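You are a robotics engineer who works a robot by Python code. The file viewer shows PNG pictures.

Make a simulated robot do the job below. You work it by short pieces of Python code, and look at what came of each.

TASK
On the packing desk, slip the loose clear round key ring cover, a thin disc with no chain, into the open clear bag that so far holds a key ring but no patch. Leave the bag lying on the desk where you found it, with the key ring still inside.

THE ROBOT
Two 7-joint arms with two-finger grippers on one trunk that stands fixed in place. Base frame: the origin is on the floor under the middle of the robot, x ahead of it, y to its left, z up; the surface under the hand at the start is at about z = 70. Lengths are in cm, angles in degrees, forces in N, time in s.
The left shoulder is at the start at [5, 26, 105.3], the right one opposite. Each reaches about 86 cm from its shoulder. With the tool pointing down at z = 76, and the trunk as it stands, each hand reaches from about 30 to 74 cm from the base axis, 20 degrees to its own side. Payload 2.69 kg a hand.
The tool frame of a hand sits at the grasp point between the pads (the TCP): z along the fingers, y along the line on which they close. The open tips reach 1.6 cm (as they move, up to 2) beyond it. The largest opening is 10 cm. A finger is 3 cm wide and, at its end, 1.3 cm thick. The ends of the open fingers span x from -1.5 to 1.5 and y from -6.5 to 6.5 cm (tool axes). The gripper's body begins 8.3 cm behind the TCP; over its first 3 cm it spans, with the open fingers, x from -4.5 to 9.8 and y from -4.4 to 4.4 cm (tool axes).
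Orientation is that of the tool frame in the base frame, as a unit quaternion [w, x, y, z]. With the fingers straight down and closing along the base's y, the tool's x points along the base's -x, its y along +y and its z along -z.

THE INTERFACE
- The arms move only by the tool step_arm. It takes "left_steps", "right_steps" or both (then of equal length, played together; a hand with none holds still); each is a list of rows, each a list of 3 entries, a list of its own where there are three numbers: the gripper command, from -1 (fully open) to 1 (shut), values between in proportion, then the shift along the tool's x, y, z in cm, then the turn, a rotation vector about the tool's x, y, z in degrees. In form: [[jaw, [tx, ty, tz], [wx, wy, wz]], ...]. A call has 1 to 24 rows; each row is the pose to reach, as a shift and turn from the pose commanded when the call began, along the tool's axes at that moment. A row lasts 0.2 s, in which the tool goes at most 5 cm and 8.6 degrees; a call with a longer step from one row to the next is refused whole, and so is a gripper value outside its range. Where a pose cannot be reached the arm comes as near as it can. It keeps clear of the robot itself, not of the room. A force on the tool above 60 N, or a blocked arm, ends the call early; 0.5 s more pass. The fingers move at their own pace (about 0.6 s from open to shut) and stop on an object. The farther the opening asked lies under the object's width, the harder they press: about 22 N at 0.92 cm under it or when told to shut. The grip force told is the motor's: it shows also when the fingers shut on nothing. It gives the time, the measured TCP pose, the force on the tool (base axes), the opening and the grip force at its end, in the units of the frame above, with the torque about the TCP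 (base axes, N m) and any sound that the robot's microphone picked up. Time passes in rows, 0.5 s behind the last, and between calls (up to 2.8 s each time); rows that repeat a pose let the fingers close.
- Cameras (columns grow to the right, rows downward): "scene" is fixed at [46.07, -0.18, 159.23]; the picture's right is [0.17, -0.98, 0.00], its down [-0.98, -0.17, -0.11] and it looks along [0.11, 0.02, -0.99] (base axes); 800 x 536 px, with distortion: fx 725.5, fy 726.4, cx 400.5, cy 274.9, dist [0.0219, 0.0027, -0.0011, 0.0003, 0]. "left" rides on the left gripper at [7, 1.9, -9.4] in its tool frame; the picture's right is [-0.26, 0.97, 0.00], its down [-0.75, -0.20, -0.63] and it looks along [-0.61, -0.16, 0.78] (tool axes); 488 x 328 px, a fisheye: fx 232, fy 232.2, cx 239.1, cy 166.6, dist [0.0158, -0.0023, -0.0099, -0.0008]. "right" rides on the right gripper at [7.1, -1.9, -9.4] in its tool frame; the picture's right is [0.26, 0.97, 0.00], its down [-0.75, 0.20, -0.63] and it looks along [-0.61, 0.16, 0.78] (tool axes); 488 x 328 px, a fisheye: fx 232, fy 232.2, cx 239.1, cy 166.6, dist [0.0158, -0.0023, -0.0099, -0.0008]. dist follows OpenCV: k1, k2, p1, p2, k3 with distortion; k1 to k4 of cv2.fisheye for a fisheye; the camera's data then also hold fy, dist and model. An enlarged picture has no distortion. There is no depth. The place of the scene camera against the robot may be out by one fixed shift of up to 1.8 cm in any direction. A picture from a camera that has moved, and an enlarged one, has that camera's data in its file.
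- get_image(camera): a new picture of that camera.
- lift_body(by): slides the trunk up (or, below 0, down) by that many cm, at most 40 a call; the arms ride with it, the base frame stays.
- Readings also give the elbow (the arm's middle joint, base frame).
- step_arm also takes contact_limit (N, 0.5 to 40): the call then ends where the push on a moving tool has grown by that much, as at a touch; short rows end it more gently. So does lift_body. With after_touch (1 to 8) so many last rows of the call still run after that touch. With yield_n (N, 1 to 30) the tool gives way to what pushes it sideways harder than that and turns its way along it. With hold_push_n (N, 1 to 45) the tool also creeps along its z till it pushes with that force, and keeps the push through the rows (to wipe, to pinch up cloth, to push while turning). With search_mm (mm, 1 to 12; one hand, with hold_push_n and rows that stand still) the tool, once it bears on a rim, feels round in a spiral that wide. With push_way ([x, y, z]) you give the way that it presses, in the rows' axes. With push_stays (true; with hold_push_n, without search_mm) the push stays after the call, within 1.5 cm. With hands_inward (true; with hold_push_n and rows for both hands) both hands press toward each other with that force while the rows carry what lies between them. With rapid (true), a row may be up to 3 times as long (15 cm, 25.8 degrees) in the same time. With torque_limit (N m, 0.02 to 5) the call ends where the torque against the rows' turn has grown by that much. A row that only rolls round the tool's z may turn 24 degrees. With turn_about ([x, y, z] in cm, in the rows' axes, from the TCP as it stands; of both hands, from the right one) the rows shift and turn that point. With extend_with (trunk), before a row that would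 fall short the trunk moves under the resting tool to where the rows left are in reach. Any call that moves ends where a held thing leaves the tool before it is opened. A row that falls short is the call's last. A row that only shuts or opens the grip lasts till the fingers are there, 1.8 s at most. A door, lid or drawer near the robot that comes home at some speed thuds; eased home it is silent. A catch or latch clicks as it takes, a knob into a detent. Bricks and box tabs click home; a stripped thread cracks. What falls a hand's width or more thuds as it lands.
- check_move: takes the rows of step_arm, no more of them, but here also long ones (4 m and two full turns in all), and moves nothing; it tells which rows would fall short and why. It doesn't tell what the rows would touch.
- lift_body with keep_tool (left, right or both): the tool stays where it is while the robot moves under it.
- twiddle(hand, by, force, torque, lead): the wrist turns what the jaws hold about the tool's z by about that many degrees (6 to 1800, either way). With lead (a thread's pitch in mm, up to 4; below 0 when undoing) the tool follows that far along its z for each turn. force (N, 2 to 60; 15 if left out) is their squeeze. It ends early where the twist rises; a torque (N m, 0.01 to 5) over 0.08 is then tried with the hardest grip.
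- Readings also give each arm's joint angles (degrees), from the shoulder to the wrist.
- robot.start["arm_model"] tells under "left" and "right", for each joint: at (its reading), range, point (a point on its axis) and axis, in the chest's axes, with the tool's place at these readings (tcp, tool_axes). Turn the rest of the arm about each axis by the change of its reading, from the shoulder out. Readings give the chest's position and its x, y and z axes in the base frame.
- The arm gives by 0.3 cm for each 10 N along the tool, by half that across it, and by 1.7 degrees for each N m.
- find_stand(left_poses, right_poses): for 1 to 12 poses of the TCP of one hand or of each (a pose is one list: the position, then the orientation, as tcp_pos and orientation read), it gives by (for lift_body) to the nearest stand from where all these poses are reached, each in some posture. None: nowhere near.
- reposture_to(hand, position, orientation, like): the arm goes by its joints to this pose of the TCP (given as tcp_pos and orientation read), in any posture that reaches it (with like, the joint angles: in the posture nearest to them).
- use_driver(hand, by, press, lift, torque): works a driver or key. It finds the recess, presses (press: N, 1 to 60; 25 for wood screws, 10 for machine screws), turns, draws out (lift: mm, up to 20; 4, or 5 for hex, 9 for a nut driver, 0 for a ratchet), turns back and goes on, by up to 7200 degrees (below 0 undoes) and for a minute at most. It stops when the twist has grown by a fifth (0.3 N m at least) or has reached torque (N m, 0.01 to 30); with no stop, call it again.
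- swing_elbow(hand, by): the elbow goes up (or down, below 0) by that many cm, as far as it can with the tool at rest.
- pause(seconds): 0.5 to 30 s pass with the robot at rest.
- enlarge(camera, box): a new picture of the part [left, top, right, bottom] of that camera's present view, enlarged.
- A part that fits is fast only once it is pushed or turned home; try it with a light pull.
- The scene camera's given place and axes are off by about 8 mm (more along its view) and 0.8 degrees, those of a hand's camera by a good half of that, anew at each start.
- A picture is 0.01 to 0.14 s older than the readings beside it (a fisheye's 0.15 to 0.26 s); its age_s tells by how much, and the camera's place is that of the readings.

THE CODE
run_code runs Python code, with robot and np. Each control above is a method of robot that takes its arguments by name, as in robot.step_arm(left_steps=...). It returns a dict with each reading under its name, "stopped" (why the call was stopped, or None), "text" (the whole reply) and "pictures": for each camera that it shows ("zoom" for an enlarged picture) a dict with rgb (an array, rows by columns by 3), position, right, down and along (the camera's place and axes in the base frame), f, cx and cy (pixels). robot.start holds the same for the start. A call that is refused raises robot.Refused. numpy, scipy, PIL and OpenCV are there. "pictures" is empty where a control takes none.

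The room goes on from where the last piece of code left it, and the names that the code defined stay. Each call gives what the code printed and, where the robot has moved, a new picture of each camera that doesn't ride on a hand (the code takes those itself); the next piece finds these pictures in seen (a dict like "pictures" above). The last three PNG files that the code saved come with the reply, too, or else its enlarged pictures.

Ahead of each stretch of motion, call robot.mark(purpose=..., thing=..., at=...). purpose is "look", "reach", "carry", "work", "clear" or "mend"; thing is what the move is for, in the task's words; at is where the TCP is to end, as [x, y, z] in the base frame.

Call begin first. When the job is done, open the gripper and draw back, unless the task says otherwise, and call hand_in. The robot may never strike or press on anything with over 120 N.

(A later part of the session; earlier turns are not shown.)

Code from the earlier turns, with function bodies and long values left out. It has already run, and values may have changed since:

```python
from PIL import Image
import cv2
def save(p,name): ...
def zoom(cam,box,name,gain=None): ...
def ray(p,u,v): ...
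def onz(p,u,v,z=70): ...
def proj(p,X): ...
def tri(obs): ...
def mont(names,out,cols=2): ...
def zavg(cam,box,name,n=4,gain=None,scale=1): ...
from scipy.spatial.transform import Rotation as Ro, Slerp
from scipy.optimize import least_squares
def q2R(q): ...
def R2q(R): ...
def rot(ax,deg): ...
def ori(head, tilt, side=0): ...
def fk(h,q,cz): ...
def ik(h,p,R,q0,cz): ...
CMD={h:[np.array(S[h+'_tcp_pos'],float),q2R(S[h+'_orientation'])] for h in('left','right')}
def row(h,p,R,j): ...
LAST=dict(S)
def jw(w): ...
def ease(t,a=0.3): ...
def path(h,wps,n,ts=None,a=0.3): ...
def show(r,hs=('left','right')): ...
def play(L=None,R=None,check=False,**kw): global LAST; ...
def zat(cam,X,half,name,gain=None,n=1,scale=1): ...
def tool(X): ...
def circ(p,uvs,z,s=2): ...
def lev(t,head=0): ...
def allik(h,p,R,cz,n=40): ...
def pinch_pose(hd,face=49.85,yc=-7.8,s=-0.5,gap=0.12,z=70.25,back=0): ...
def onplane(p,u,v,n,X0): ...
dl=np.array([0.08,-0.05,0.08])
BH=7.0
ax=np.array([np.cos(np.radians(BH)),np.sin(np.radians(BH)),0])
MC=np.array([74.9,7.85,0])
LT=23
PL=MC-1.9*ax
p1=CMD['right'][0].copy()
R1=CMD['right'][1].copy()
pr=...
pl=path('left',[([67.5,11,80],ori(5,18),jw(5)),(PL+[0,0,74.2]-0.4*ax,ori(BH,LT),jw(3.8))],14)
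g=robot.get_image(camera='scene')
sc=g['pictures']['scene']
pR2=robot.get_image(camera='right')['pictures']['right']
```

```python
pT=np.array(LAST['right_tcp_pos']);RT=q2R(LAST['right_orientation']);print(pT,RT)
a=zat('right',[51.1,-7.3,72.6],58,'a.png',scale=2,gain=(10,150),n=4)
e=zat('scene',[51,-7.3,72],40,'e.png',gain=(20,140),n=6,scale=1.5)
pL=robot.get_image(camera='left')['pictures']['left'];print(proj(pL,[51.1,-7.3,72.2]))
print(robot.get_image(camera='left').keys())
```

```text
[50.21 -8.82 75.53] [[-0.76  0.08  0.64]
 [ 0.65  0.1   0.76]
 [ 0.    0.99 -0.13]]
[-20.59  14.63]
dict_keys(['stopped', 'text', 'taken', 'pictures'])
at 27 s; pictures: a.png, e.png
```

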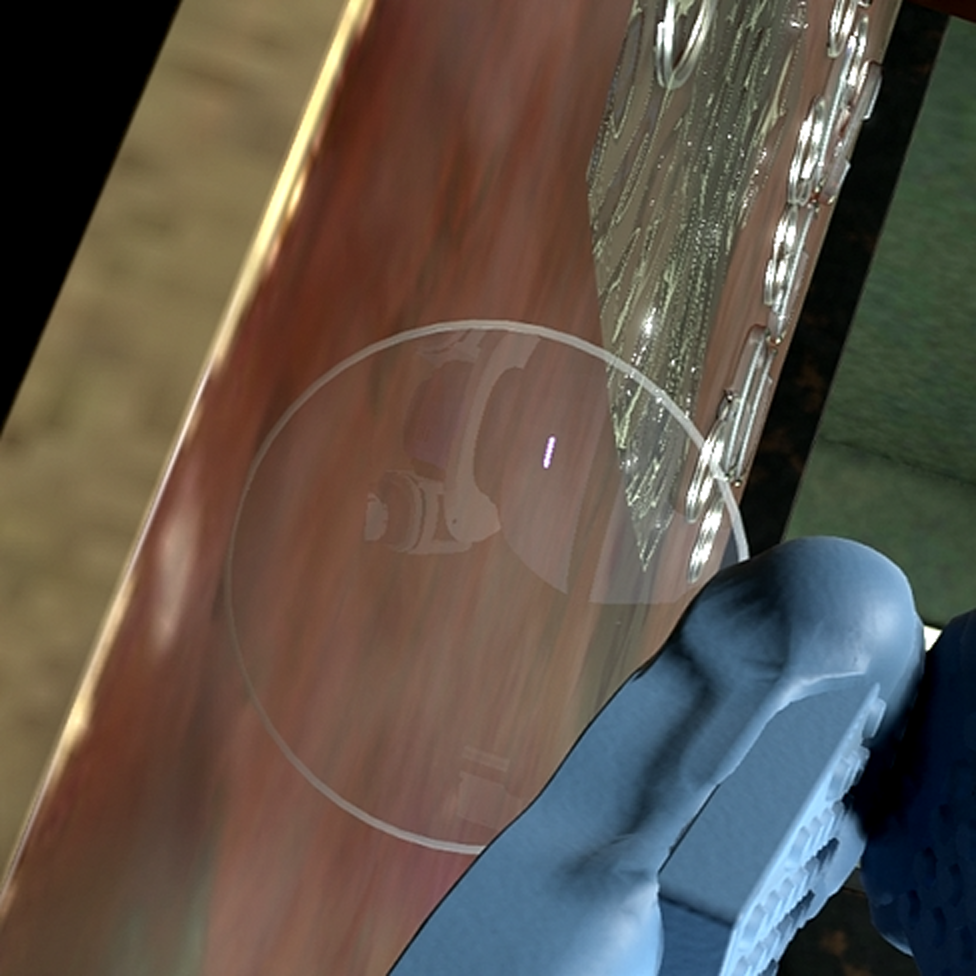

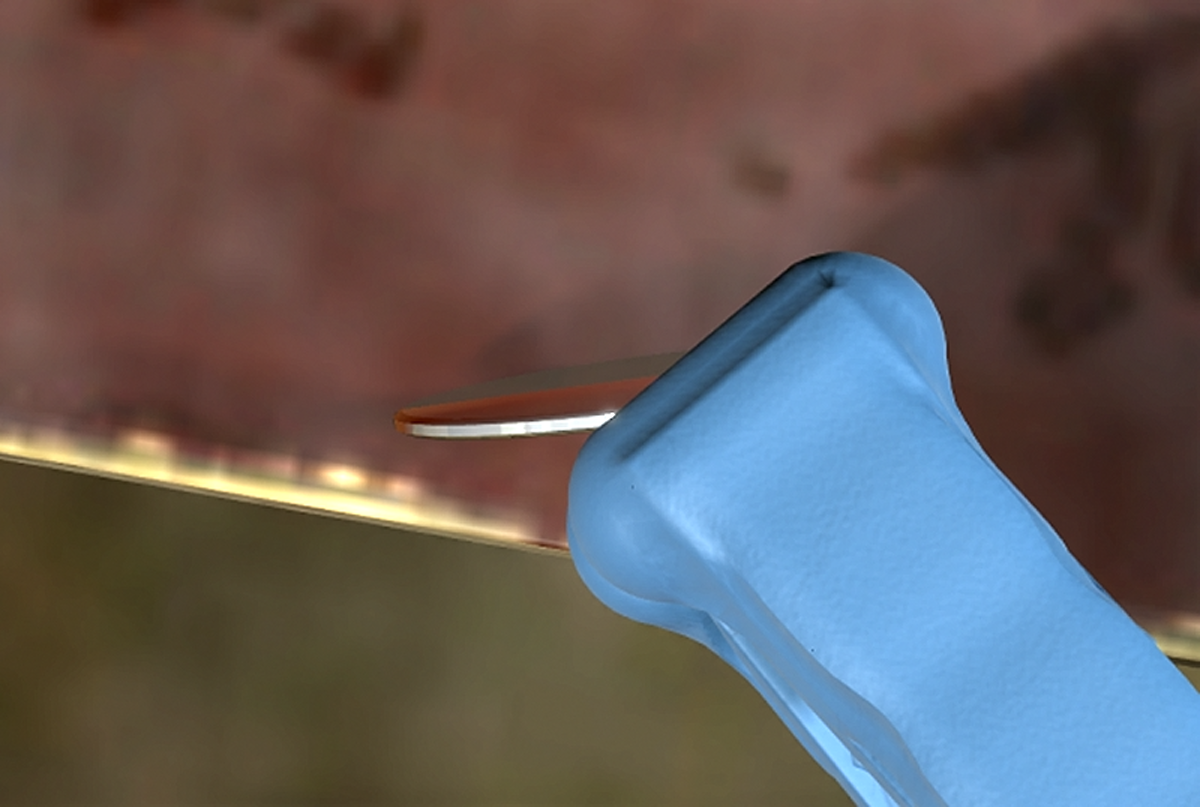

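```python
def fitdisc(obs,x0,rad=2.03):
    def f(x):
        c=x[:3];n=rot([0,0,1],x[3])@rot([0,1,0],-x[4])@[1,0,0]
        u=np.cross([0.01,0,1],n);u/=np.linalg.norm(u);v=np.cross(n,u)
        t=np.linspace(0,2*np.pi,1440);P=c+rad*(np.outer(np.cos(t),u)+np.outer(np.sin(t),v))
        return [np.min(np.linalg.norm(np.cross(P-o,d),axis=1)) for o,d in obs]
    s=least_squares(f,x0,diff_step=1e-4,x_scale=[1,1,1,20,20]);return s.x,np.abs(s.fun).max()
ac=dict(a);ac['position']=a['position']-0.25*RT[:,1]
oa=[ray(ac,u/2,v/2) for u,v in[(748,555),(722,462),(660,385),(570,333),(480,320),(380,339),(290,405),(240,500),(227,600),(262,720),(335,808),(420,847),(480,853)]]
oe=[ray(e,u/1.5,v/1.5) for u,v in[(395,424),(440,437),(520,437),(595,430)]]
print(fitdisc(oa,[51.1,-7.3,72.2,15,10]));xd,_=fitdisc(oa+oe,[51.1,-7.3,72.2,15,10]);print(xd,_)
print('scene',onz(e,395/1.5,422/1.5,72.1),onz(e,595/1.5,430/1.5,74.05),onz(e,670/1.5,355/1.5,70.15))
print('lower tip ends',pT+RT@[0.85,-0.65,0.95],pT+RT@[-0.85,-0.65,0.95])
C=xd[:3];nD=rot([0,0,1],xd[3])@rot([0,1,0],-xd[4])@[1,0,0]
q0=np.array(LAST['left_joint angles']);cz=LAST['chest position'][2]
hd=xd[3]-90
for tilt in (50,60,70):
  for fl in (0,180):
    R=ori(hd,tilt)@rot([0,0,1],fl);p=C-0.95*R[:,2]
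    q,er=ik('left',p,R,q0,cz)
    print(tilt,fl,p,q.round(0),round(er,2),fk('left',q,cz)[2][[3,5]].round(0).tolist(),'cam',p+R@[7,1.9,-9.4],robot.check_move(left_steps=[row('left',p-6*R[:,2],R,0.5),row('left',p,R,0.5)])['text'])
```

```text
(array([51.29, -7.76, 72.1 , 15.65,  6.37]), np.float64(0.01956594417271949))
[51.21 -7.77 72.09 16.03  8.66] 0.12564514711128053
scene [50.64 -5.68 72.1 ] [50.74 -7.11 74.05] [51.67 -7.93 70.15]
lower tip ends [50.12 -7.61 74.77] [51.41 -8.72 74.76]
50 0 [51.   -7.07 72.7 ] [ 62.  23. -75.  95.  71. -45.  -9.] 0.0 [[33.0, 37.0, 84.0], [47.0, 8.0, 86.0]] cam [49.6   4.7  73.38] every row is in reach
50 180 [51.   -7.07 72.7 ] [ 36.   6. -39.  95.  52. -73. 154.] 0.0 [[26.0, 28.0, 72.0], [47.0, 8.0, 86.0]] cam [48.43 -5.   84.11] every row is in reach
60 0 [50.98 -6.98 72.57] [ 57.  25. -74.  95.  74. -34. -16.] 0.0 [[31.0, 38.0, 82.0], [46.0, 10.0, 83.0]] cam [49.59  4.74 71.2 ] every row is in reach
60 180 [50.98 -6.98 72.57] [ 30.   6. -35.  95.  56. -64. 146.] 0.0 [[23.0, 29.0, 71.0], [46.0, 10.0, 83.0]] cam [47.87 -3.04 83.33] every row is in reach
70 0 [50.96 -6.91 72.42] [ 47.  25. -65.  95.  81. -29. -32.] 0.01 [[28.0, 38.0, 78.0], [46.0, 12.0, 79.0]] cam [49.69  4.41 69.05] every row is in reach
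70 180 [50.96 -6.91 72.42] [ 27.   9. -35.  95.  66. -54. 137.] 0.0 [[21.0, 30.0, 70.0], [46.0, 12.0, 79.0]] cam [47.36 -1.25 82.21] every row is in reach
at 27 s; pictures: scene
```

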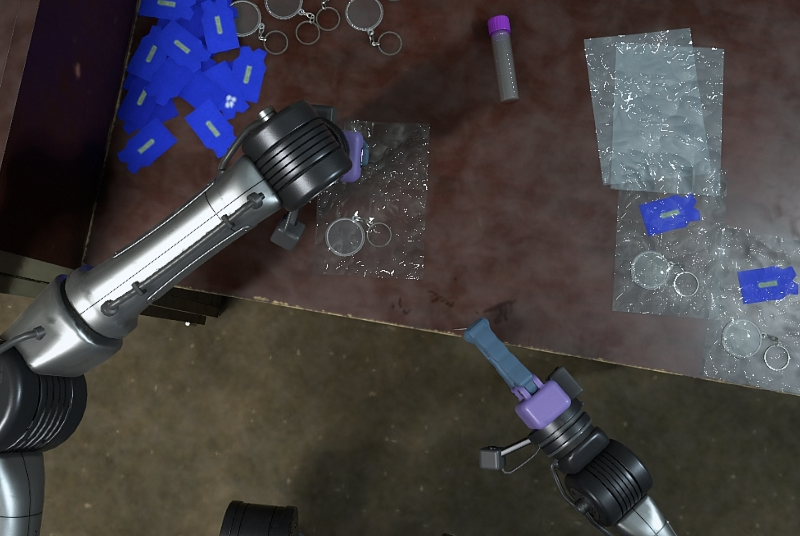

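```python
import os
print(sorted(os.listdir('.')))
print(LAST['text'])
f=zat('right',[50.9,-7.8,74.2],20,'f.png',scale=2,gain=(10,150),n=4)
g_=zat('right',[51.5,-7.7,70.3],20,'g.png',scale=2,gain=(10,150),n=4)
```

```text
['.link', '.mark', '.new', '.shown', 'a.png', 'b.png', 'c.png', 'd.png', 'e.png', 'f.png', 'l.png', 'm1.png', 'm2.png', 'm3.png', 'now.json', 'pics', 'printed.txt', 'r.png', 'r2.png', 's.png', 'z1.png', 'za.png', 'zb.png', 'zc.png', 'zd.png', 'zl.png', 'zl2.png', 'zr.png', 'zr2.png', 'zr3.png']
time_s: 26.4
left_tcp_pos: [67.13, 11.43, 80.18]
left_orientation: [0.15, -0.04, 0.988, 0.005]
left_contact_force: [-0.1, 0.1, 0.5]
left_ft_torque: [0.02, -0.01, 0.02]
left_width: 4.88
left_gripper_force: 0.0
left_joint angles: [83.5, 13.7, -74.4, 60.7, 64.4, -87.5, 48.9]
left_elbow: [37.46, 32.13, 95.11]
right_tcp_pos: [50.21, -8.82, 75.53]
right_orientation: [0.227, 0.26, 0.704, 0.62]
right_contact_force: [-0.2, 0.3, 0.4]
right_ft_torque: [-0.02, 0.01, -0.01]
right_width: 0.02
right_gripper_force: 20.9
right_joint angles: [17.4, 40.6, -39.1, 115.8, -126.6, 17.5, -100.3]
right_elbow: [14.2, -46.25, 74.32]
left joints allow a turn about the tool's z of: [220.0, -130.0]
right joints allow a turn about the tool's z of: [190.0, -110.0]
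trunk travel left (down, up): [-4.1, 28.2]
chest position: [-0.0, -0.04, 98.27]
chest axes: [[1.0, 0.0, 0.0001], [0.0, 1.0, -0.0001], [-0.0001, 0.0001, 1.0]]
stopped in row 9 (right hand): the held thing left the tool; the commanded pose is now the measured one
at 27 s; pictures: f.png, g.png
```

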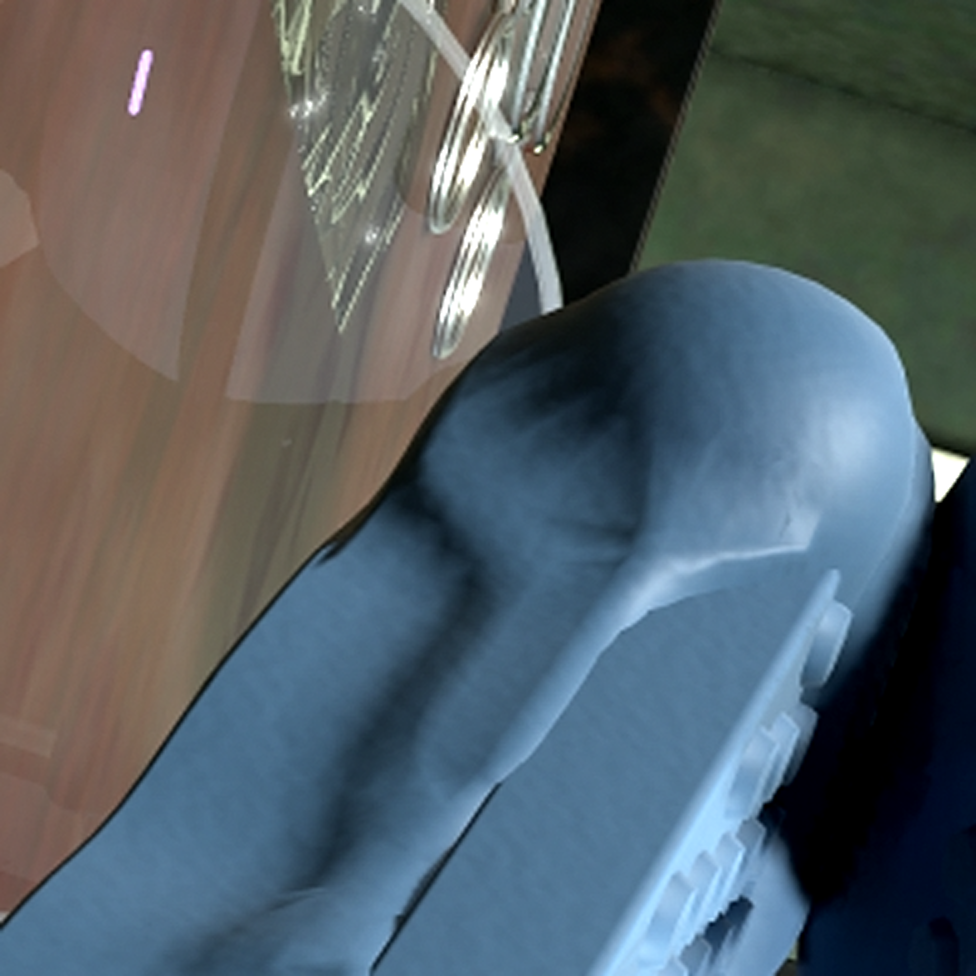

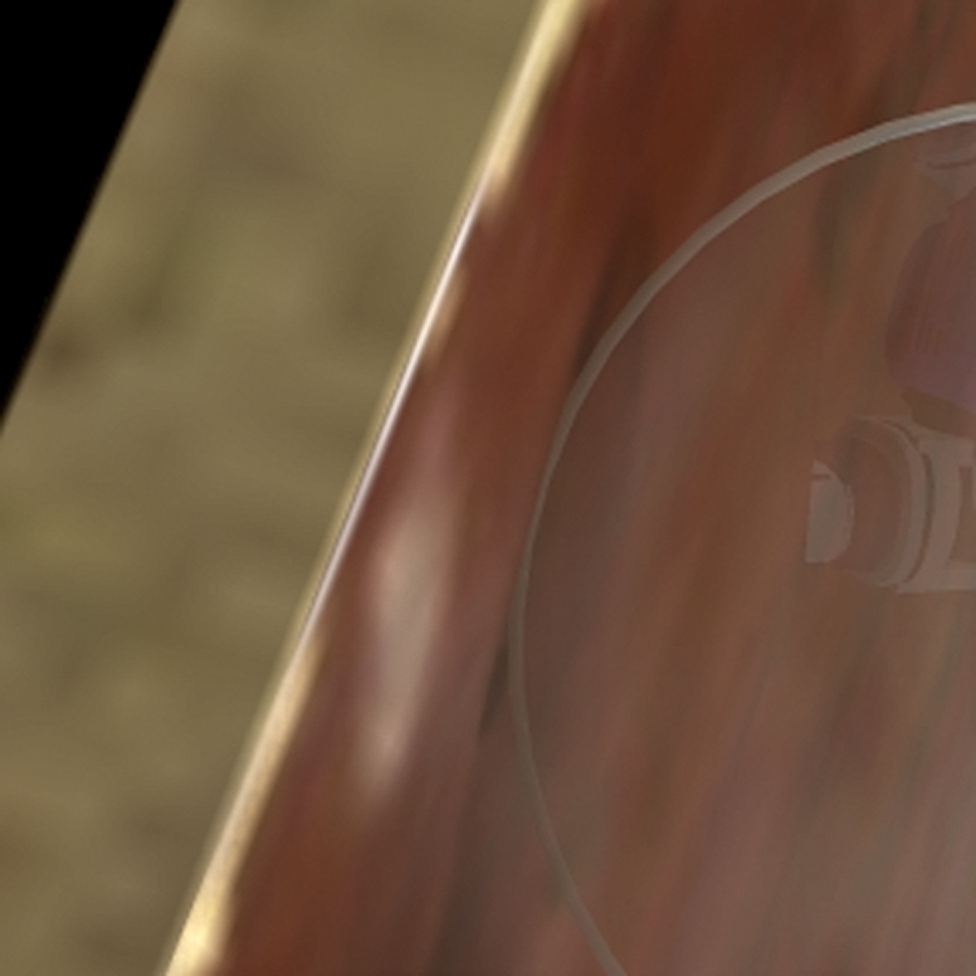

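```python
fs=sorted([x for x in os.listdir('pics') if x.endswith('.png')],key=lambda x:os.path.getmtime('pics/'+x))
print(len(fs));print(fs)
```

```text
141
['011_zoom.png', '001_scene.png', '021_zoom.png', '184_zoom.png', '190_zoom.png', '203_zoom.png', '154_scene.png', '004_right.png', '151_zoom.png', '157_right.png', '193_left.png', '099_right.png', '033_zoom.png', '070_zoom.png', '008_zoom.png', '000_scene.png', '071_left.png', '005_zoom.png', '188_zoom.png', '166_zoom.png', '023_zoom.png', '039_scene.png', '060_scene.png', '163_right.png', '159_scene.png', '063_left.png', '176_scene.png', '000_left.png', '191_zoom.png', '149_right.png', '090_zoom.png', '145_zoom.png', '022_zoom.png', '091_scene.png', '182_zoom.png', '083_left.png', '161_scene.png', '062_zoom.png', '018_zoom.png', '194_left.png', '144_right.png', '067_left.png', '073_zoom.png', '165_scene.png', '012_zoom.png', '175_zoom.png', '172_left.png', '059_right.png', '101_left.png', '061_right.png', '201_scene.png', '007_zoom.png', '150_right.png', '095_left.png', '096_zoom.png', '174_right.png', '029_zoom.png', '160_zoom.png', '183_zoom.png', '103_scene.png', '009_zoom.png', '102_zoom.png', '068_zoom.png', '192_zoom.png', '207_right.png', '208_zoom.png', '177_scene.png', '036_zoom.png', '037_zoom.png', '211_zoom.png', '064_zoom.png', '000_right.png', '081_right.png', '014_zoom.png', '158_zoom.png', '035_zoom.png', '084_zoom.png', '027_zoom.png', '020_zoom.png', '093_right.png', '065_right.png', '069_zoom.png', '087_left.png', '097_scene.png', '105_scene.png', '085_right.png', '152_scene.png', '016_zoom.png', '094_zoom.png', '074_zoom.png', '089_scene.png', '142_scene.png', '202_right.png', '173_zoom.png', '032_zoom.png', '187_zoom.png', '204_zoom.png', '206_zoom.png', '164_zoom.png', '055_scene.png', '100_zoom.png',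 '179_scene.png', '078_zoom.png', '075_right.png', '030_zoom.png', '153_zoom.png', '186_scene.png', '077_zoom.png', '189_zoom.png', '171_right.png', '006_zoom.png', '167_scene.png', '088_zoom.png', '181_right.png', '024_zoom.png', '170_left.png', '010_zoom.png', '076_zoom.png', '013_zoom.png', '066_zoom.png', '025_zoom.png', '082_zoom.png', '185_zoom.png', '146_scene.png', '072_zoom.png', '180_zoom.png', '028_zoom.png', '178_right.png', '017_zoom.png', '205_zoom.png', '034_zoom.png', '002_zoom.png', '126_scene.png', '210_zoom.png', '003_left.png', '019_zoom.png', '209_zoom.png', '026_zoom.png', '015_zoom.png', '086_zoom.png', '031_zoom.png']
at 27 s; pictures: none, as the robot has not moved
```

```python
def ld(n): return np.array(Image.open('pics/'+n).convert('RGB')).astype(np.float32)
def shift(A,B,box,ch=2):
    x0,y0,x1,y1=box;A=np.ascontiguousarray(A[y0:y1,x0:x1,ch]);B=np.ascontiguousarray(B[y0:y1,x0:x1,ch])
    W=np.eye(2,3,dtype=np.float32)
    _,W=cv2.findTransformECC(A,B,W,cv2.MOTION_TRANSLATION,(3,200,1e-7),None,3);return np.round(W[:,2],3).tolist()
A=ld('063_left.png');save(dict(rgb=A.astype(np.uint8)),'m1.png')
for n in ('067_left.png','083_left.png','095_left.png','101_left.png'):
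    B=ld(n);print(n,np.round([shift(A,B,(255,110,335,230)),shift(A,B,(180,250,320,310)),shift(A,B,(420,100,480,280))],3).tolist())
A=ld('060_scene.png')
for n in ('091','097','103','105','142','152','154','161','167'):
    B=ld(n+'_scene.png');print(n,np.round([shift(A,B,(172,178,250,256)),shift(A,B,(90,185,140,225)),shift(A,B,(180,40,270,160))],3).tolist())
A=ld('171_right.png')
for n in ('174','178','181','202'):
    B=ld(n+'_right.png');print(n,np.round([shift(A,B,(160,92,200,170)),shift(A,B,(300,120,420,230))],3).tolist())
```

```text
067_left.png [[0.011, -0.001], [0.003, -0.002], [0.026, -0.057]]
083_left.png [[0.046, 0.089], [0.048, 0.057], [-0.038, 0.271]]
095_left.png [[0.072, 0.102], [0.046, 0.035], [-0.068, 0.244]]
101_left.png [[0.055, 0.037], [0.008, -0.007], [-0.059, 0.113]]
091 [[-0.019, 0.03], [-0.018, 0.009], [-0.0, -0.03]]
097 [[-0.093, 0.142], [-0.208, 0.252], [-0.002, 0.003]]
103 [[-0.042, 0.064], [-0.11, 0.108], [-0.007, 0.002]]
105 [[-0.042, 0.055], [-0.12, 0.097], [-0.007, 0.008]]
142 [[-0.034, 0.056], [-0.115, 0.104], [-0.001, 0.006]]
152 [[0.033, -0.08], [-0.048, -0.126], [-0.004, 0.011]]
154 [[0.047, -0.079], [-0.036, -0.138], [-0.006, 0.007]]
161 [[0.054, -0.03], [0.008, -0.055], [0.001, 0.006]]
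167 [[0.014, -0.009], [-0.017, -0.046], [-0.004, 0.009]]
174 [[-0.008, -0.019], [0.001, 0.006]]
178 [[0.009, -0.019], [-0.005, 0.004]]
181 [[-0.034, -0.0], [0.001, 0.007]]
202 [[-0.014, -0.017], [0.004, 0.012]]
at 27 s; pictures: m1.png
```

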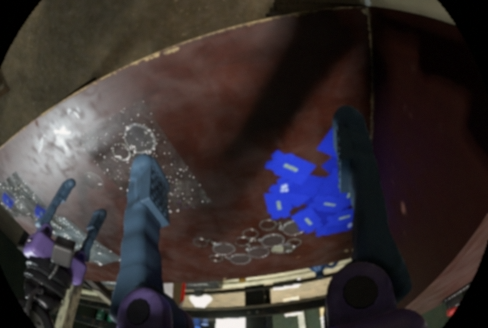

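```python
fc=dict(f);fc['position']=f['position']-0.25*RT[:,1]
for x in (0.85,):
    for uv in [(0,925),(105,825),(250,630),(320,550),(385,487),(440,400),(490,342),(560,308),(630,272),(710,260),(800,278),(880,330),(912,400),(915,470),(838,570)]:
        print(uv,tool(onplane(fc,uv[0]/2,uv[1]/2,RT[:,0],pT+x*RT[:,0])))
xa,_=fitdisc(oa,[51.1,-7.3,72.2,15,10])
for rad in (2.0,2.03,2.07):
    xa,er=fitdisc(oa,[51.1,-7.3,72.2,15,10],rad);print(rad,xa,er)
    n=rot([0,0,1],xa[3])@rot([0,1,0],-xa[4])@[1,0,0];u=np.cross([0,0,1],n);u/=np.linalg.norm(u);v=np.cross(n,u)
    print([tool(xa[:3]+rad*(np.cos(t)*v-np.sin(t)*u)).round(2).tolist() for t in np.radians([-20,-10,0,10,20,30])],'bottom',xa[:3]-rad*v)
print('scene: tip silhouette',[tool(onplane(e,u/1.5,v/1.5,RT[:,1],pT+0.65*RT[:,1])) for u,v in[(620,410),(780,272),(568,500),(945,340)]])
print('scene: outer corner',[tool(onplane(e,u/1.5,v/1.5,RT[:,1],pT+1.3*RT[:,1])) for u,v in[(632,462),(832,288)]])
```

```text
(0, 925) [ 0.85 -2.64 -2.24]
(105, 825) [ 0.85 -2.44 -1.75]
(250, 630) [ 0.85 -2.17 -0.73]
(320, 550) [ 0.85 -2.02 -0.24]
(385, 487) [ 0.85 -1.86  0.18]
(440, 400) [ 0.85 -1.73  0.76]
(490, 342) [ 0.85 -1.6   1.2 ]
(560, 308) [ 0.85 -1.37  1.53]
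(630, 272) [ 0.85 -1.14  1.89]
(710, 260) [ 0.85 -0.86  2.11]
(800, 278) [ 0.85 -0.52  2.14]
(880, 330) [ 0.85 -0.23  1.9 ]
(912, 400) [ 0.85 -0.12  1.46]
(915, 470) [ 0.85 -0.12  1.01]
(838, 570) [ 0.85 -0.39  0.29]
2.0 [51.11 -7.82 72.13 16.03  6.36] 0.02032801802130166
[[0.64, -1.32, 1.73], [0.37, -1.26, 1.53], [0.08, -1.25, 1.33], [-0.21, -1.3, 1.14], [-0.5, -1.41, 0.98], [-0.77, -1.58, 0.84]] bottom [51.32 -7.76 70.15]
2.03 [51.29 -7.76 72.1  15.65  6.37] 0.01956594417271949
[[0.55, -1.31, 1.9], [0.27, -1.24, 1.69], [-0.02, -1.24, 1.49], [-0.31, -1.29, 1.3], [-0.6, -1.4, 1.13], [-0.88, -1.57, 0.99]] bottom [51.51 -7.7  70.08]
2.07 [51.54 -7.69 72.05 15.65  6.4 ] 0.019707929931295717
[[0.43, -1.29, 2.12], [0.14, -1.22, 1.91], [-0.15, -1.22, 1.7], [-0.45, -1.27, 1.51], [-0.75, -1.39, 1.34], [-1.03, -1.56, 1.19]] bottom [51.76 -7.62 69.99]
scene: tip silhouette [array([0.64, 0.65, 1.63]), array([-0.98,  0.65,  1.65]), array([1.39, 0.65, 1.36]), array([-1.6 ,  0.65,  0.45])]
scene: outer corner [array([0.89, 1.3 , 1.2 ]), array([-1.12,  1.3 ,  1.24])]
at 27 s; pictures: none, as the robot has not moved
```

```python
C=np.array([51.27,-7.75,72.12]);nD=rot([0,0,1],16)@rot([0,1,0],-6)@np.array([1.,0,0])
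uD=np.cross([0,0,1],nD);uD/=np.linalg.norm(uD);vD=np.cross(nD,uD)
t=np.radians(68)
zt=-(np.sin(t)*uD+np.cos(t)*vD);xt=-np.cos(t)*uD+np.sin(t)*vD
RL=np.c_[xt,np.cross(zt,xt),zt];print(RL,ori(-74,68)@rot([0,0,1],180))
PG=C+0.2*uD-0.3*vD-0.95*zt
R0=CMD['left'][1];sl=Slerp([0,1],Ro.from_matrix([R0,RL]))
print(np.degrees(Ro.from_matrix(R0.T@RL).magnitude()),PG)
pl=path('left',[([56.5,5,79.5],sl(0.55).as_matrix(),jw(3.4)),(PG-7*zt+[0.6,0,0.6],sl(0.93).as_matrix(),jw(2.2)),(PG-4*zt,RL,jw(2.2))],24,ts=[0,0.5,0.87,1],a=0.2)
play(L=pl,check=True)
q=np.array(LAST['left_joint angles'])
prev=R0
for p,R,j in pl:
    q,er=ik('left',p,R,q,cz)
    box=np.array([p+R@[x,y,z] for x in(-4.5,9.8) for y in(-4.4,4.4) for z in(-8.3,-11.3)])
    print(p,round(np.degrees(Ro.from_matrix(prev.T@R).magnitude()),1),q.round(0),round(er,2),'minz',box[:,2].min().round(1),'miny',box[:,1].min().round(1));prev=R
```

```text
[[ 0.01 -0.96  0.29]
 [-0.39 -0.27 -0.88]
 [ 0.92 -0.1  -0.37]] [[ 0.1  -0.96  0.26]
 [-0.36 -0.28 -0.89]
 [ 0.93  0.   -0.37]]
120.86342512400611 [50.97 -6.71 72.18]
every row is in reach
[67.01 11.37 80.18] 0.7 [ 83.  14. -74.  61.  65. -88.  50.] 0.0 minz 85.2 miny 5.9
[66.64 11.18 80.18] 2.2 [ 83.  14. -73.  61.  66. -88.  51.] 0.0 minz 85.3 miny 5.7
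[66.03 10.86 80.17] 3.6 [ 83.  15. -72.  62.  67. -89.  54.] 0.0 minz 85.5 miny 5.2
[65.19 10.4  80.16] 5.0 [ 82.  15. -70.  63.  69. -89.  57.] 0.0 minz 85.8 miny 4.5
[64.12  9.8  80.12] 6.5 [ 80.  16. -68.  65.  71. -90.  62.] 0.0 minz 86.1 miny 3.7
[62.99  9.15 80.08] 6.9 [ 79.  17. -66.  67.  74. -90.  68.] 0.0 minz 86.5 miny 3.0
[61.87  8.49 80.01] 6.9 [ 77.  18. -64.  69.  76. -89.  74.] 0.0 minz 86.6 miny 2.5
[60.77  7.82 79.93] 6.9 [ 75.  20. -62.  72.  78. -88.  79.] 0.0 minz 85.8 miny 2.0
[59.68  7.13 79.84] 6.9 [ 72.  21. -60.  74.  80. -87.  85.] 0.0 minz 85.0 miny 1.7
[58.6   6.43 79.74] 6.9 [ 70.  22. -58.  77.  82. -85.  91.] 0.0 minz 84.1 miny 1.5
[57.55  5.72 79.63] 6.9 [ 67.  23. -56.  81.  83. -83.  97.] 0.0 minz 83.3 miny 1.4
[56.5  5.  79.5] 6.9 [ 64.  24. -54.  84.  84. -80. 102.] 0.0 minz 82.4 miny 1.5
[55.36  4.28 79.26] 6.5 [ 61.  26. -52.  87.  84. -77. 108.] 0.0 minz 81.5 miny 1.5
[54.08  3.55 78.83] 6.5 [ 57.  27. -51.  91.  84. -73. 113.] 0.0 minz 80.4 miny 1.7
[52.77  2.82 78.25] 6.5 [ 53.  28. -50.  95.  83. -69. 119.] 0.0 minz 79.2 miny 1.8
[51.56  2.06 77.58] 6.5 [ 49.  29. -49.  99.  82. -64. 124.] 0.0 minz 77.9 miny 2.1
[50.53  1.27 76.86] 6.5 [ 45.  29. -48. 102.  80. -60. 129.] 0.0 minz 76.7 miny 2.3
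[49.82  0.43 76.13] 6.5 [ 41.  29. -47. 104.  78. -55. 134.] 0.0 minz 75.5 miny 1.9
[49.52 -0.45 75.45] 6.5 [ 38.  28. -46. 105.  75. -51. 138.] 0.0 minz 74.4 miny 1.3
[49.52 -1.36 74.84] 3.5 [ 36.  27. -46. 104.  73. -48. 141.] 0.0 minz 73.6 miny 0.6
[49.58 -2.14 74.33] 2.5 [ 35.  26. -47. 104.  72. -47. 142.] 0.0 minz 73.0 miny -0.0
[49.68 -2.72 73.96] 1.8 [ 34.  25. -47. 103.  71. -45. 143.] 0.0 minz 72.5 miny -0.5
[49.76 -3.07 73.74] 1.1 [ 33.  24. -47. 103.  70. -44. 144.] 0.0 minz 72.2 miny -0.8
[49.79 -3.19 73.67] 0.4 [ 33.  24. -47. 103.  70. -44. 144.] 0.0 minz 72.1 miny -0.9
at 27 s; pictures: scene
```

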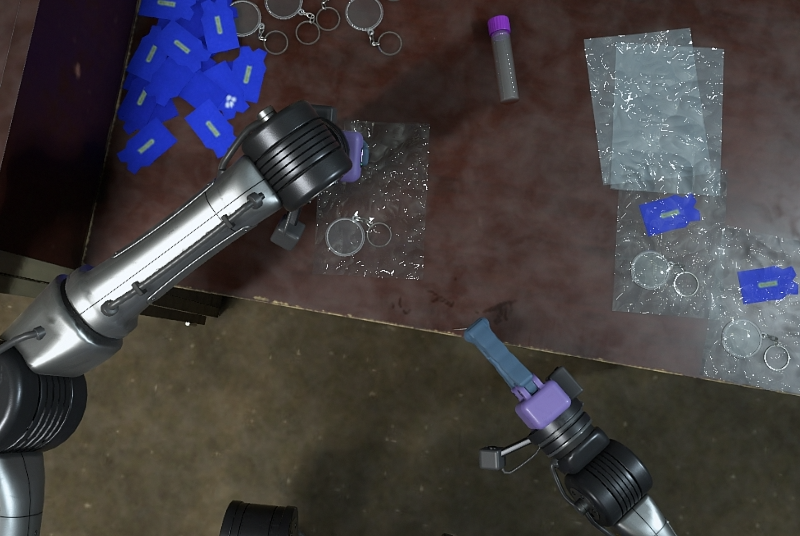

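```python
robot.mark(purpose='mend',thing='clear round key ring cover',at=[float(x) for x in PG])
r=play(L=pl,contact_limit=8);show(r,('right',));print(r['chest position'])
a=zat('right',[51.1,-6.3,72.6],70,'a.png',scale=2,gain=(10,150),n=2)
b=zat('left',C,45,'b.png',scale=2,gain=(10,170),n=2)
e=zat('scene',[51,-6.5,72],45,'e.png',gain=(20,140),n=3,scale=1.5)
```

```text
t 37.5 stopped None
left [49.79, -3.21, 73.55] cmd [49.79 -3.19 73.67] dR [ 0.03 -0.45 -0.19] F [-0.3, 0.3, 0.4] T [0.01, 0.02, 0.01] w 2.3 gf 0.0 q [33.2, 23.6, -46.7, 102.4, 70.0, -44.1, 143.3]
  > left joints allow a turn about the tool's z of: [360.0, -40.0]
t 37.5 stopped None
right [50.21, -8.83, 75.53] cmd [50.21 -8.82 75.53] dR [-0.13 -0.13  0.04] F [-0.2, 0.0, 0.9] T [0.01, 0.01, -0.01] w 0.02 gf 20.8 q [17.3, 40.6, -39.1, 115.7, -126.7, 17.3, -100.4]
  > left joints allow a turn about the tool's z of: [360.0, -40.0]
[0.01, -0.05, 98.33]
at 37 s; pictures: scene, a.png, b.png, e.png
```

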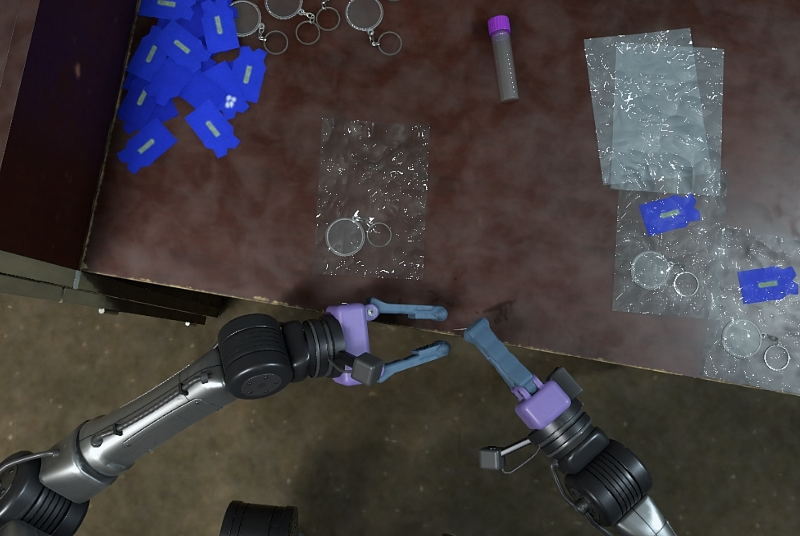

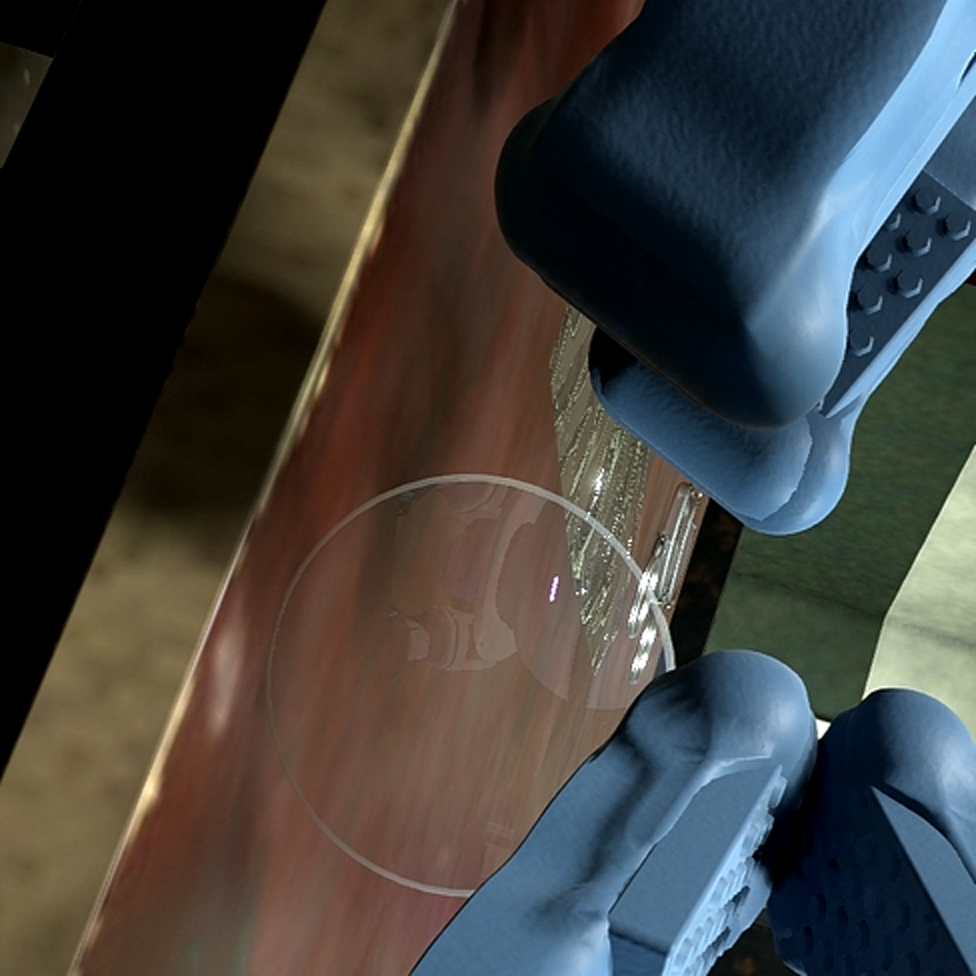

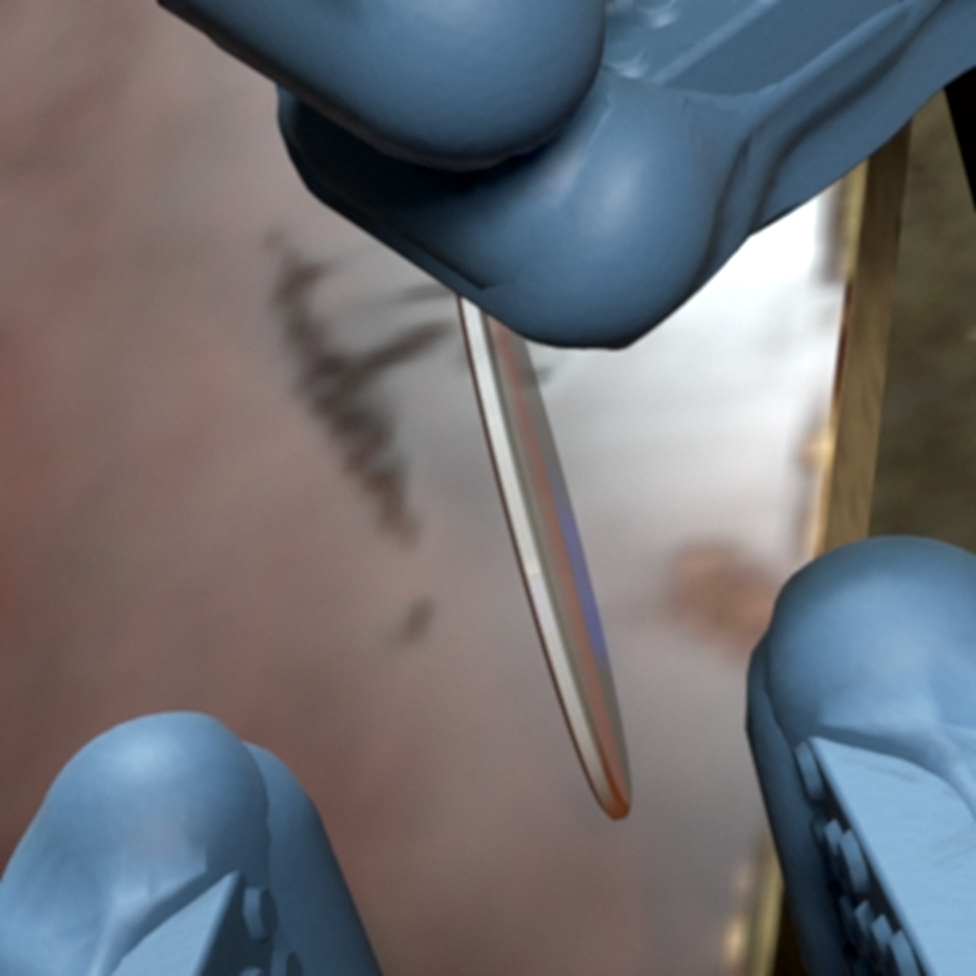

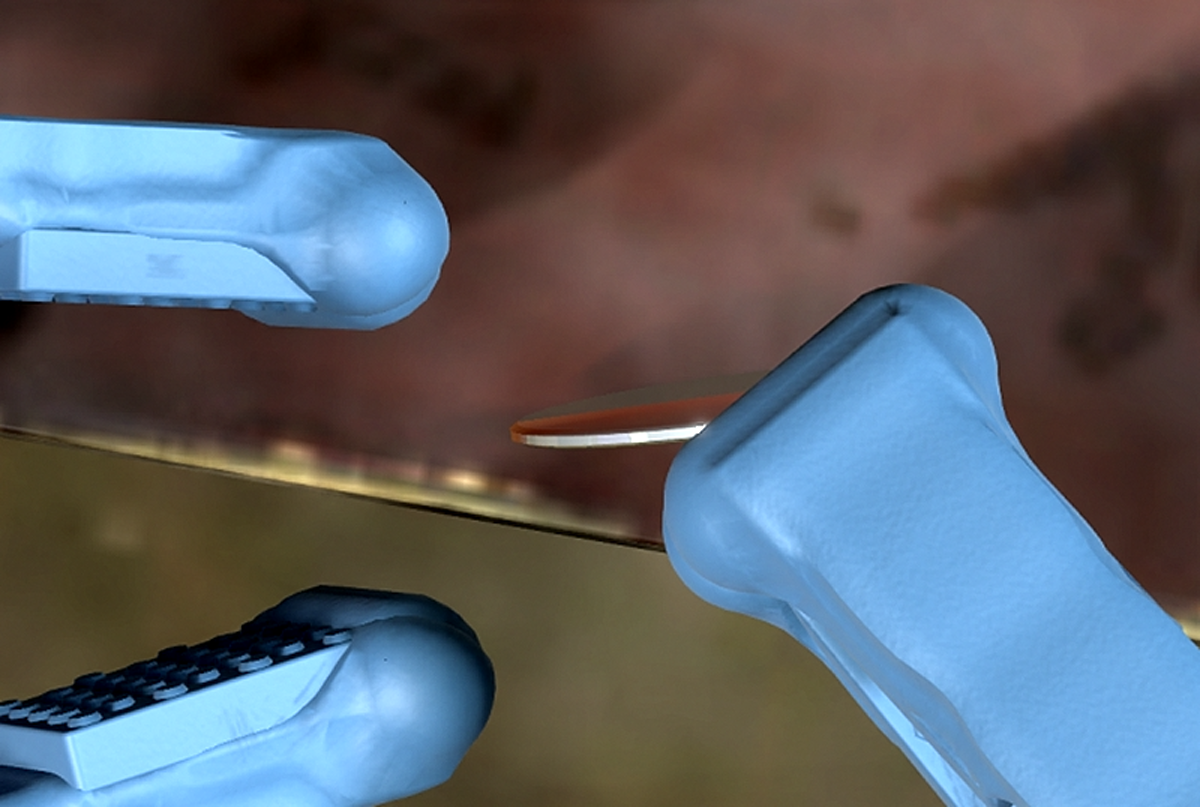

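```python
pTL=np.array(LAST['left_tcp_pos']);RTL=q2R(LAST['left_orientation'])
def toolL(X): return RTL.T@(X-pTL)
print('pad corners',[toolL(onplane(b,u/2,v/2,RTL[:,0],pTL+0.9*RTL[:,0])) for u,v in[(237,872),(812,738)]])
ac=dict(a);ac['position']=a['position']-0.2*RT[:,1]
oa=[ray(ac,u/2,v/2) for u,v in[(675,665),(655,590),(605,522),(535,485),(470,473),(390,490),(315,545),(275,625),(268,700),(300,795),(360,862),(420,891),(470,897)]]
ob=[ray(b,u/2,v/2) for u,v in[(472,300),(497,430),(535,575),(580,730),(617,818),(612,690),(580,540),(530,370)]]
oe=[ray(e,u/1.5,v/1.5) for u,v in[(511,432),(550,441),(620,439),(700,431)]]
for rad in (2.0,2.05,2.1):
    x_,er=fitdisc(oa+ob+oe,[51.2,-7.7,72.1,16,7],rad);print(rad,x_,er,toolL(x_[:3]))
# left finger outline seen by right cam, in disc-plane coordinates (l,h)
def lh(X): return np.array([(X-C)@uD,(X-C)@vD,(X-C)@nD])
print('disc by right cam',[lh(onplane(ac,u/2,v/2,nD,C)) for u,v in[(675,665),(470,473),(268,690),(470,897)]])
print('far finger',[lh(onplane(ac,u/2,v/2,nD,C+1.6*nD)) for u,v in[(588,360),(610,415),(745,528),(790,535),(848,470)]])
print('near finger',[lh(onplane(ac,u/2,v/2,nD,C-1.8*nD)) for u,v in[(495,190),(540,275),(720,415),(770,428),(847,320)]])
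print('model',[lh(pTL+RTL@[x,0,z]) for x,z in[(-1.5,1.1),(-0.9,1.85),(0.9,1.85),(1.5,1.1)]])
print('right finger corner',[lh(pT+RT@[x,y,z]) for x,y,z in[(1.0,-1.55,1.0),(1.5,-0.7,0.9),(1.1,-1.8,0),(1.1,-2.1,-1),(1.1,-2.4,-2)]])
```

```text
pad corners [array([ 0.9 , -1.29,  0.68]), array([0.9 , 1.78, 0.73])]
2.0 [51.15 -7.73 72.14 16.81  3.77] 0.22007743939975052 [0.45 0.08 4.91]
2.05 [51.17 -7.74 72.16 16.96  3.9 ] 0.20822457778596837 [0.47 0.07 4.92]
2.1 [51.18 -7.76 72.18 17.11  4.02] 0.19734758389539656 [0.5  0.05 4.92]
disc by right cam [array([ 0.78,  1.86, -0.  ]), array([ 1.99, -0.55,  0.  ]), array([-0.56, -1.92,  0.  ]), array([-1.94,  0.55, -0.  ])]
far finger [array([ 3.75, -0.19,  1.6 ]), array([3.25, 0.2 , 1.6 ]), array([2.5 , 1.93, 1.6 ]), array([2.56, 2.41, 1.6 ]), array([3.38, 2.81, 1.6 ])]
near finger [array([ 3.93, -0.35, -1.8 ]), array([ 3.37,  0.2 , -1.8 ]), array([ 2.69,  1.94, -1.8 ]), array([ 2.7 ,  2.36, -1.8 ]), array([ 3.68,  2.72, -1.8 ])]
model [array([ 4.31, -0.36, -0.01]), array([ 3.39, -0.08, -0.01]), array([ 2.72,  1.59, -0.03]), array([ 3.19,  2.42, -0.03])]
right finger corner [array([ 0.54,  1.86, -1.02]), array([ 0.96,  2.75, -1.2 ]), array([ 0.06,  1.84, -1.93]), array([-0.51,  1.76, -2.81]), array([-1.08,  1.68, -3.68])]
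at 37 s; pictures: none, as the robot has not moved
```

```python
p1=CMD['left'][0]-3.8*uD-1.45*vD
pl=path('left',[(CMD['left'][0]-2.2*uD-1.2*vD,RL,jw(2.2)),(p1,RL,jw(1.8))],11)
if play(L=pl,check=True).startswith('every'):
    r=play(L=pl,contact_limit=4);show(r,('right',))
    a=zat('right',[51.1,-7.3,72.4],65,'a.png',scale=2,gain=(10,150),n=2)
    b=zat('left',C,50,'b.png',scale=1.5,gain=(10,170),n=2)
    e=zat('scene',[51,-6.5,72],45,'e.png',gain=(20,140),n=3)
```

```text
every row is in reach
t 40.1 stopped None
left [50.97, -6.86, 72.18] cmd [50.99 -6.8  72.22] dR [ 0.06  0.17 -0.29] F [0.5, -0.2, 0.0] T [-0.02, -0.01, -0.04] w 1.67 gf 0.1 q [34.7, 17.5, -48.7, 95.6, 68.0, -42.9, 142.2]
  > left joints allow a turn about the tool's z of: [360.0, -40.0]
t 40.1 stopped None
right [50.21, -8.83, 75.53] cmd [50.21 -8.82 75.53] dR [-0.13 -0.13  0.04] F [0.0, 0.4, 0.0] T [0.01, 0.01, -0.01] w 0.02 gf 21.2 q [17.3, 40.6, -39.1, 115.7, -126.7, 17.3, -100.4]
  > left joints allow a turn about the tool's z of: [360.0, -40.0]
at 40 s; pictures: scene, a.png, b.png, e.png
```

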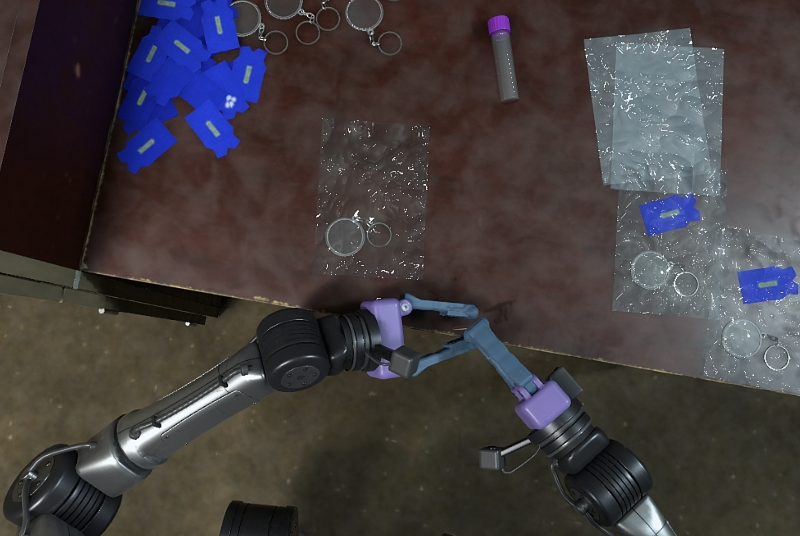

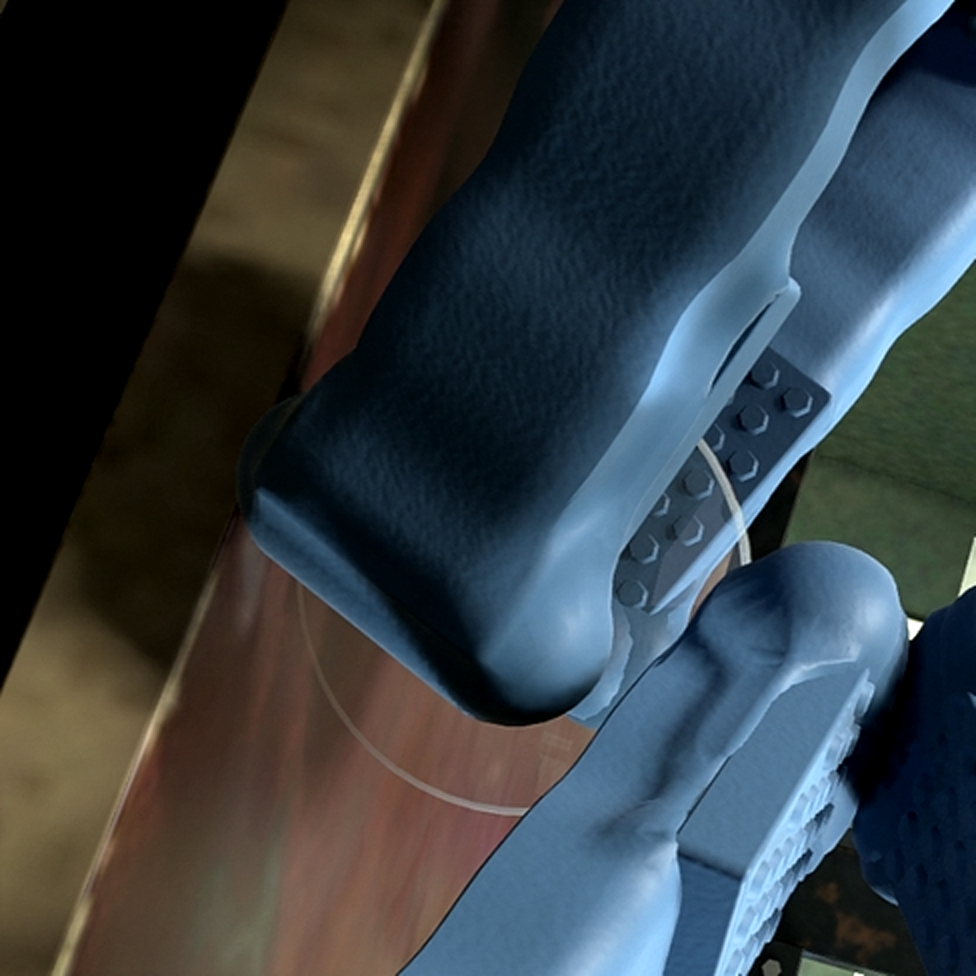

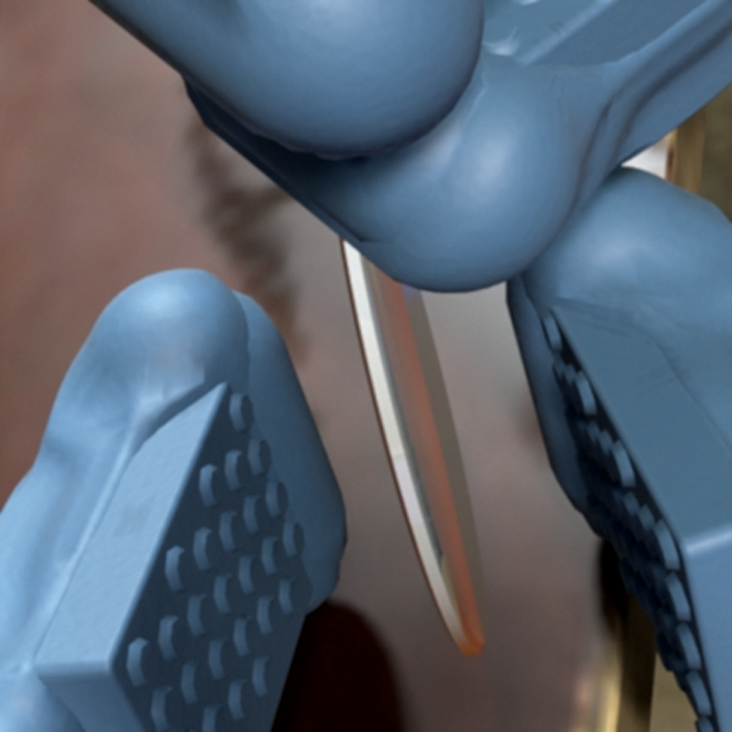

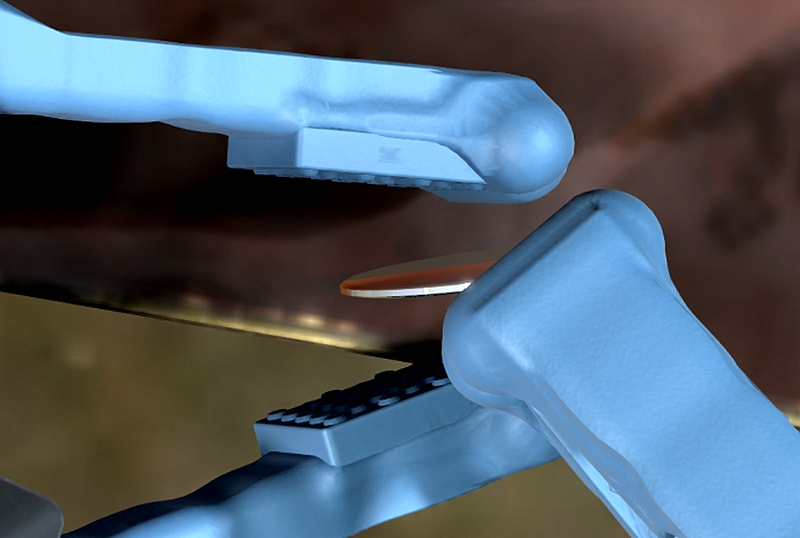

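```python
p1=CMD['left'][0].copy();dl=-0.15*uD+0.03*nD
JD=jw(0.06)
r=play(L=[(p1+dl*.4,RL,jw(1.1)),(p1+dl*.8,RL,jw(0.6)),(p1+dl,RL,JD),(p1+dl,RL,JD)]);show(r,('right',))
a=zat('right',[51.1,-7.3,72.4],65,'a.png',scale=2,gain=(10,150),n=2)
b=zat('left',C,50,'b.png',scale=1.5,gain=(10,170),n=2)
e=zat('scene',[51,-6.5,72],45,'e.png',gain=(20,140),n=3)
```

```text
t 41.7 stopped None
left [51.07, -6.99, 72.18] cmd [51.06 -6.94 72.23] dR [ 0.06  0.17 -0.29] F [-0.3, 1.0, 0.5] T [-0.01, 0.0, 0.01] w 0.14 gf 17.7 q [34.7, 17.3, -48.7, 95.5, 67.8, -42.9, 142.3]
  > left joints allow a turn about the tool's z of: [360.0, -40.0]
t 41.7 stopped None
right [50.21, -8.83, 75.53] cmd [50.21 -8.82 75.53] dR [-0.13 -0.13  0.04] F [-0.3, -0.7, -0.5] T [0.0, 0.03, -0.03] w 0.02 gf 21.3 q [17.3, 40.6, -39.1, 115.7, -126.7, 17.3, -100.4]
  > left joints allow a turn about the tool's z of: [360.0, -40.0]
at 42 s; pictures: scene, a.png, b.png, e.png
```

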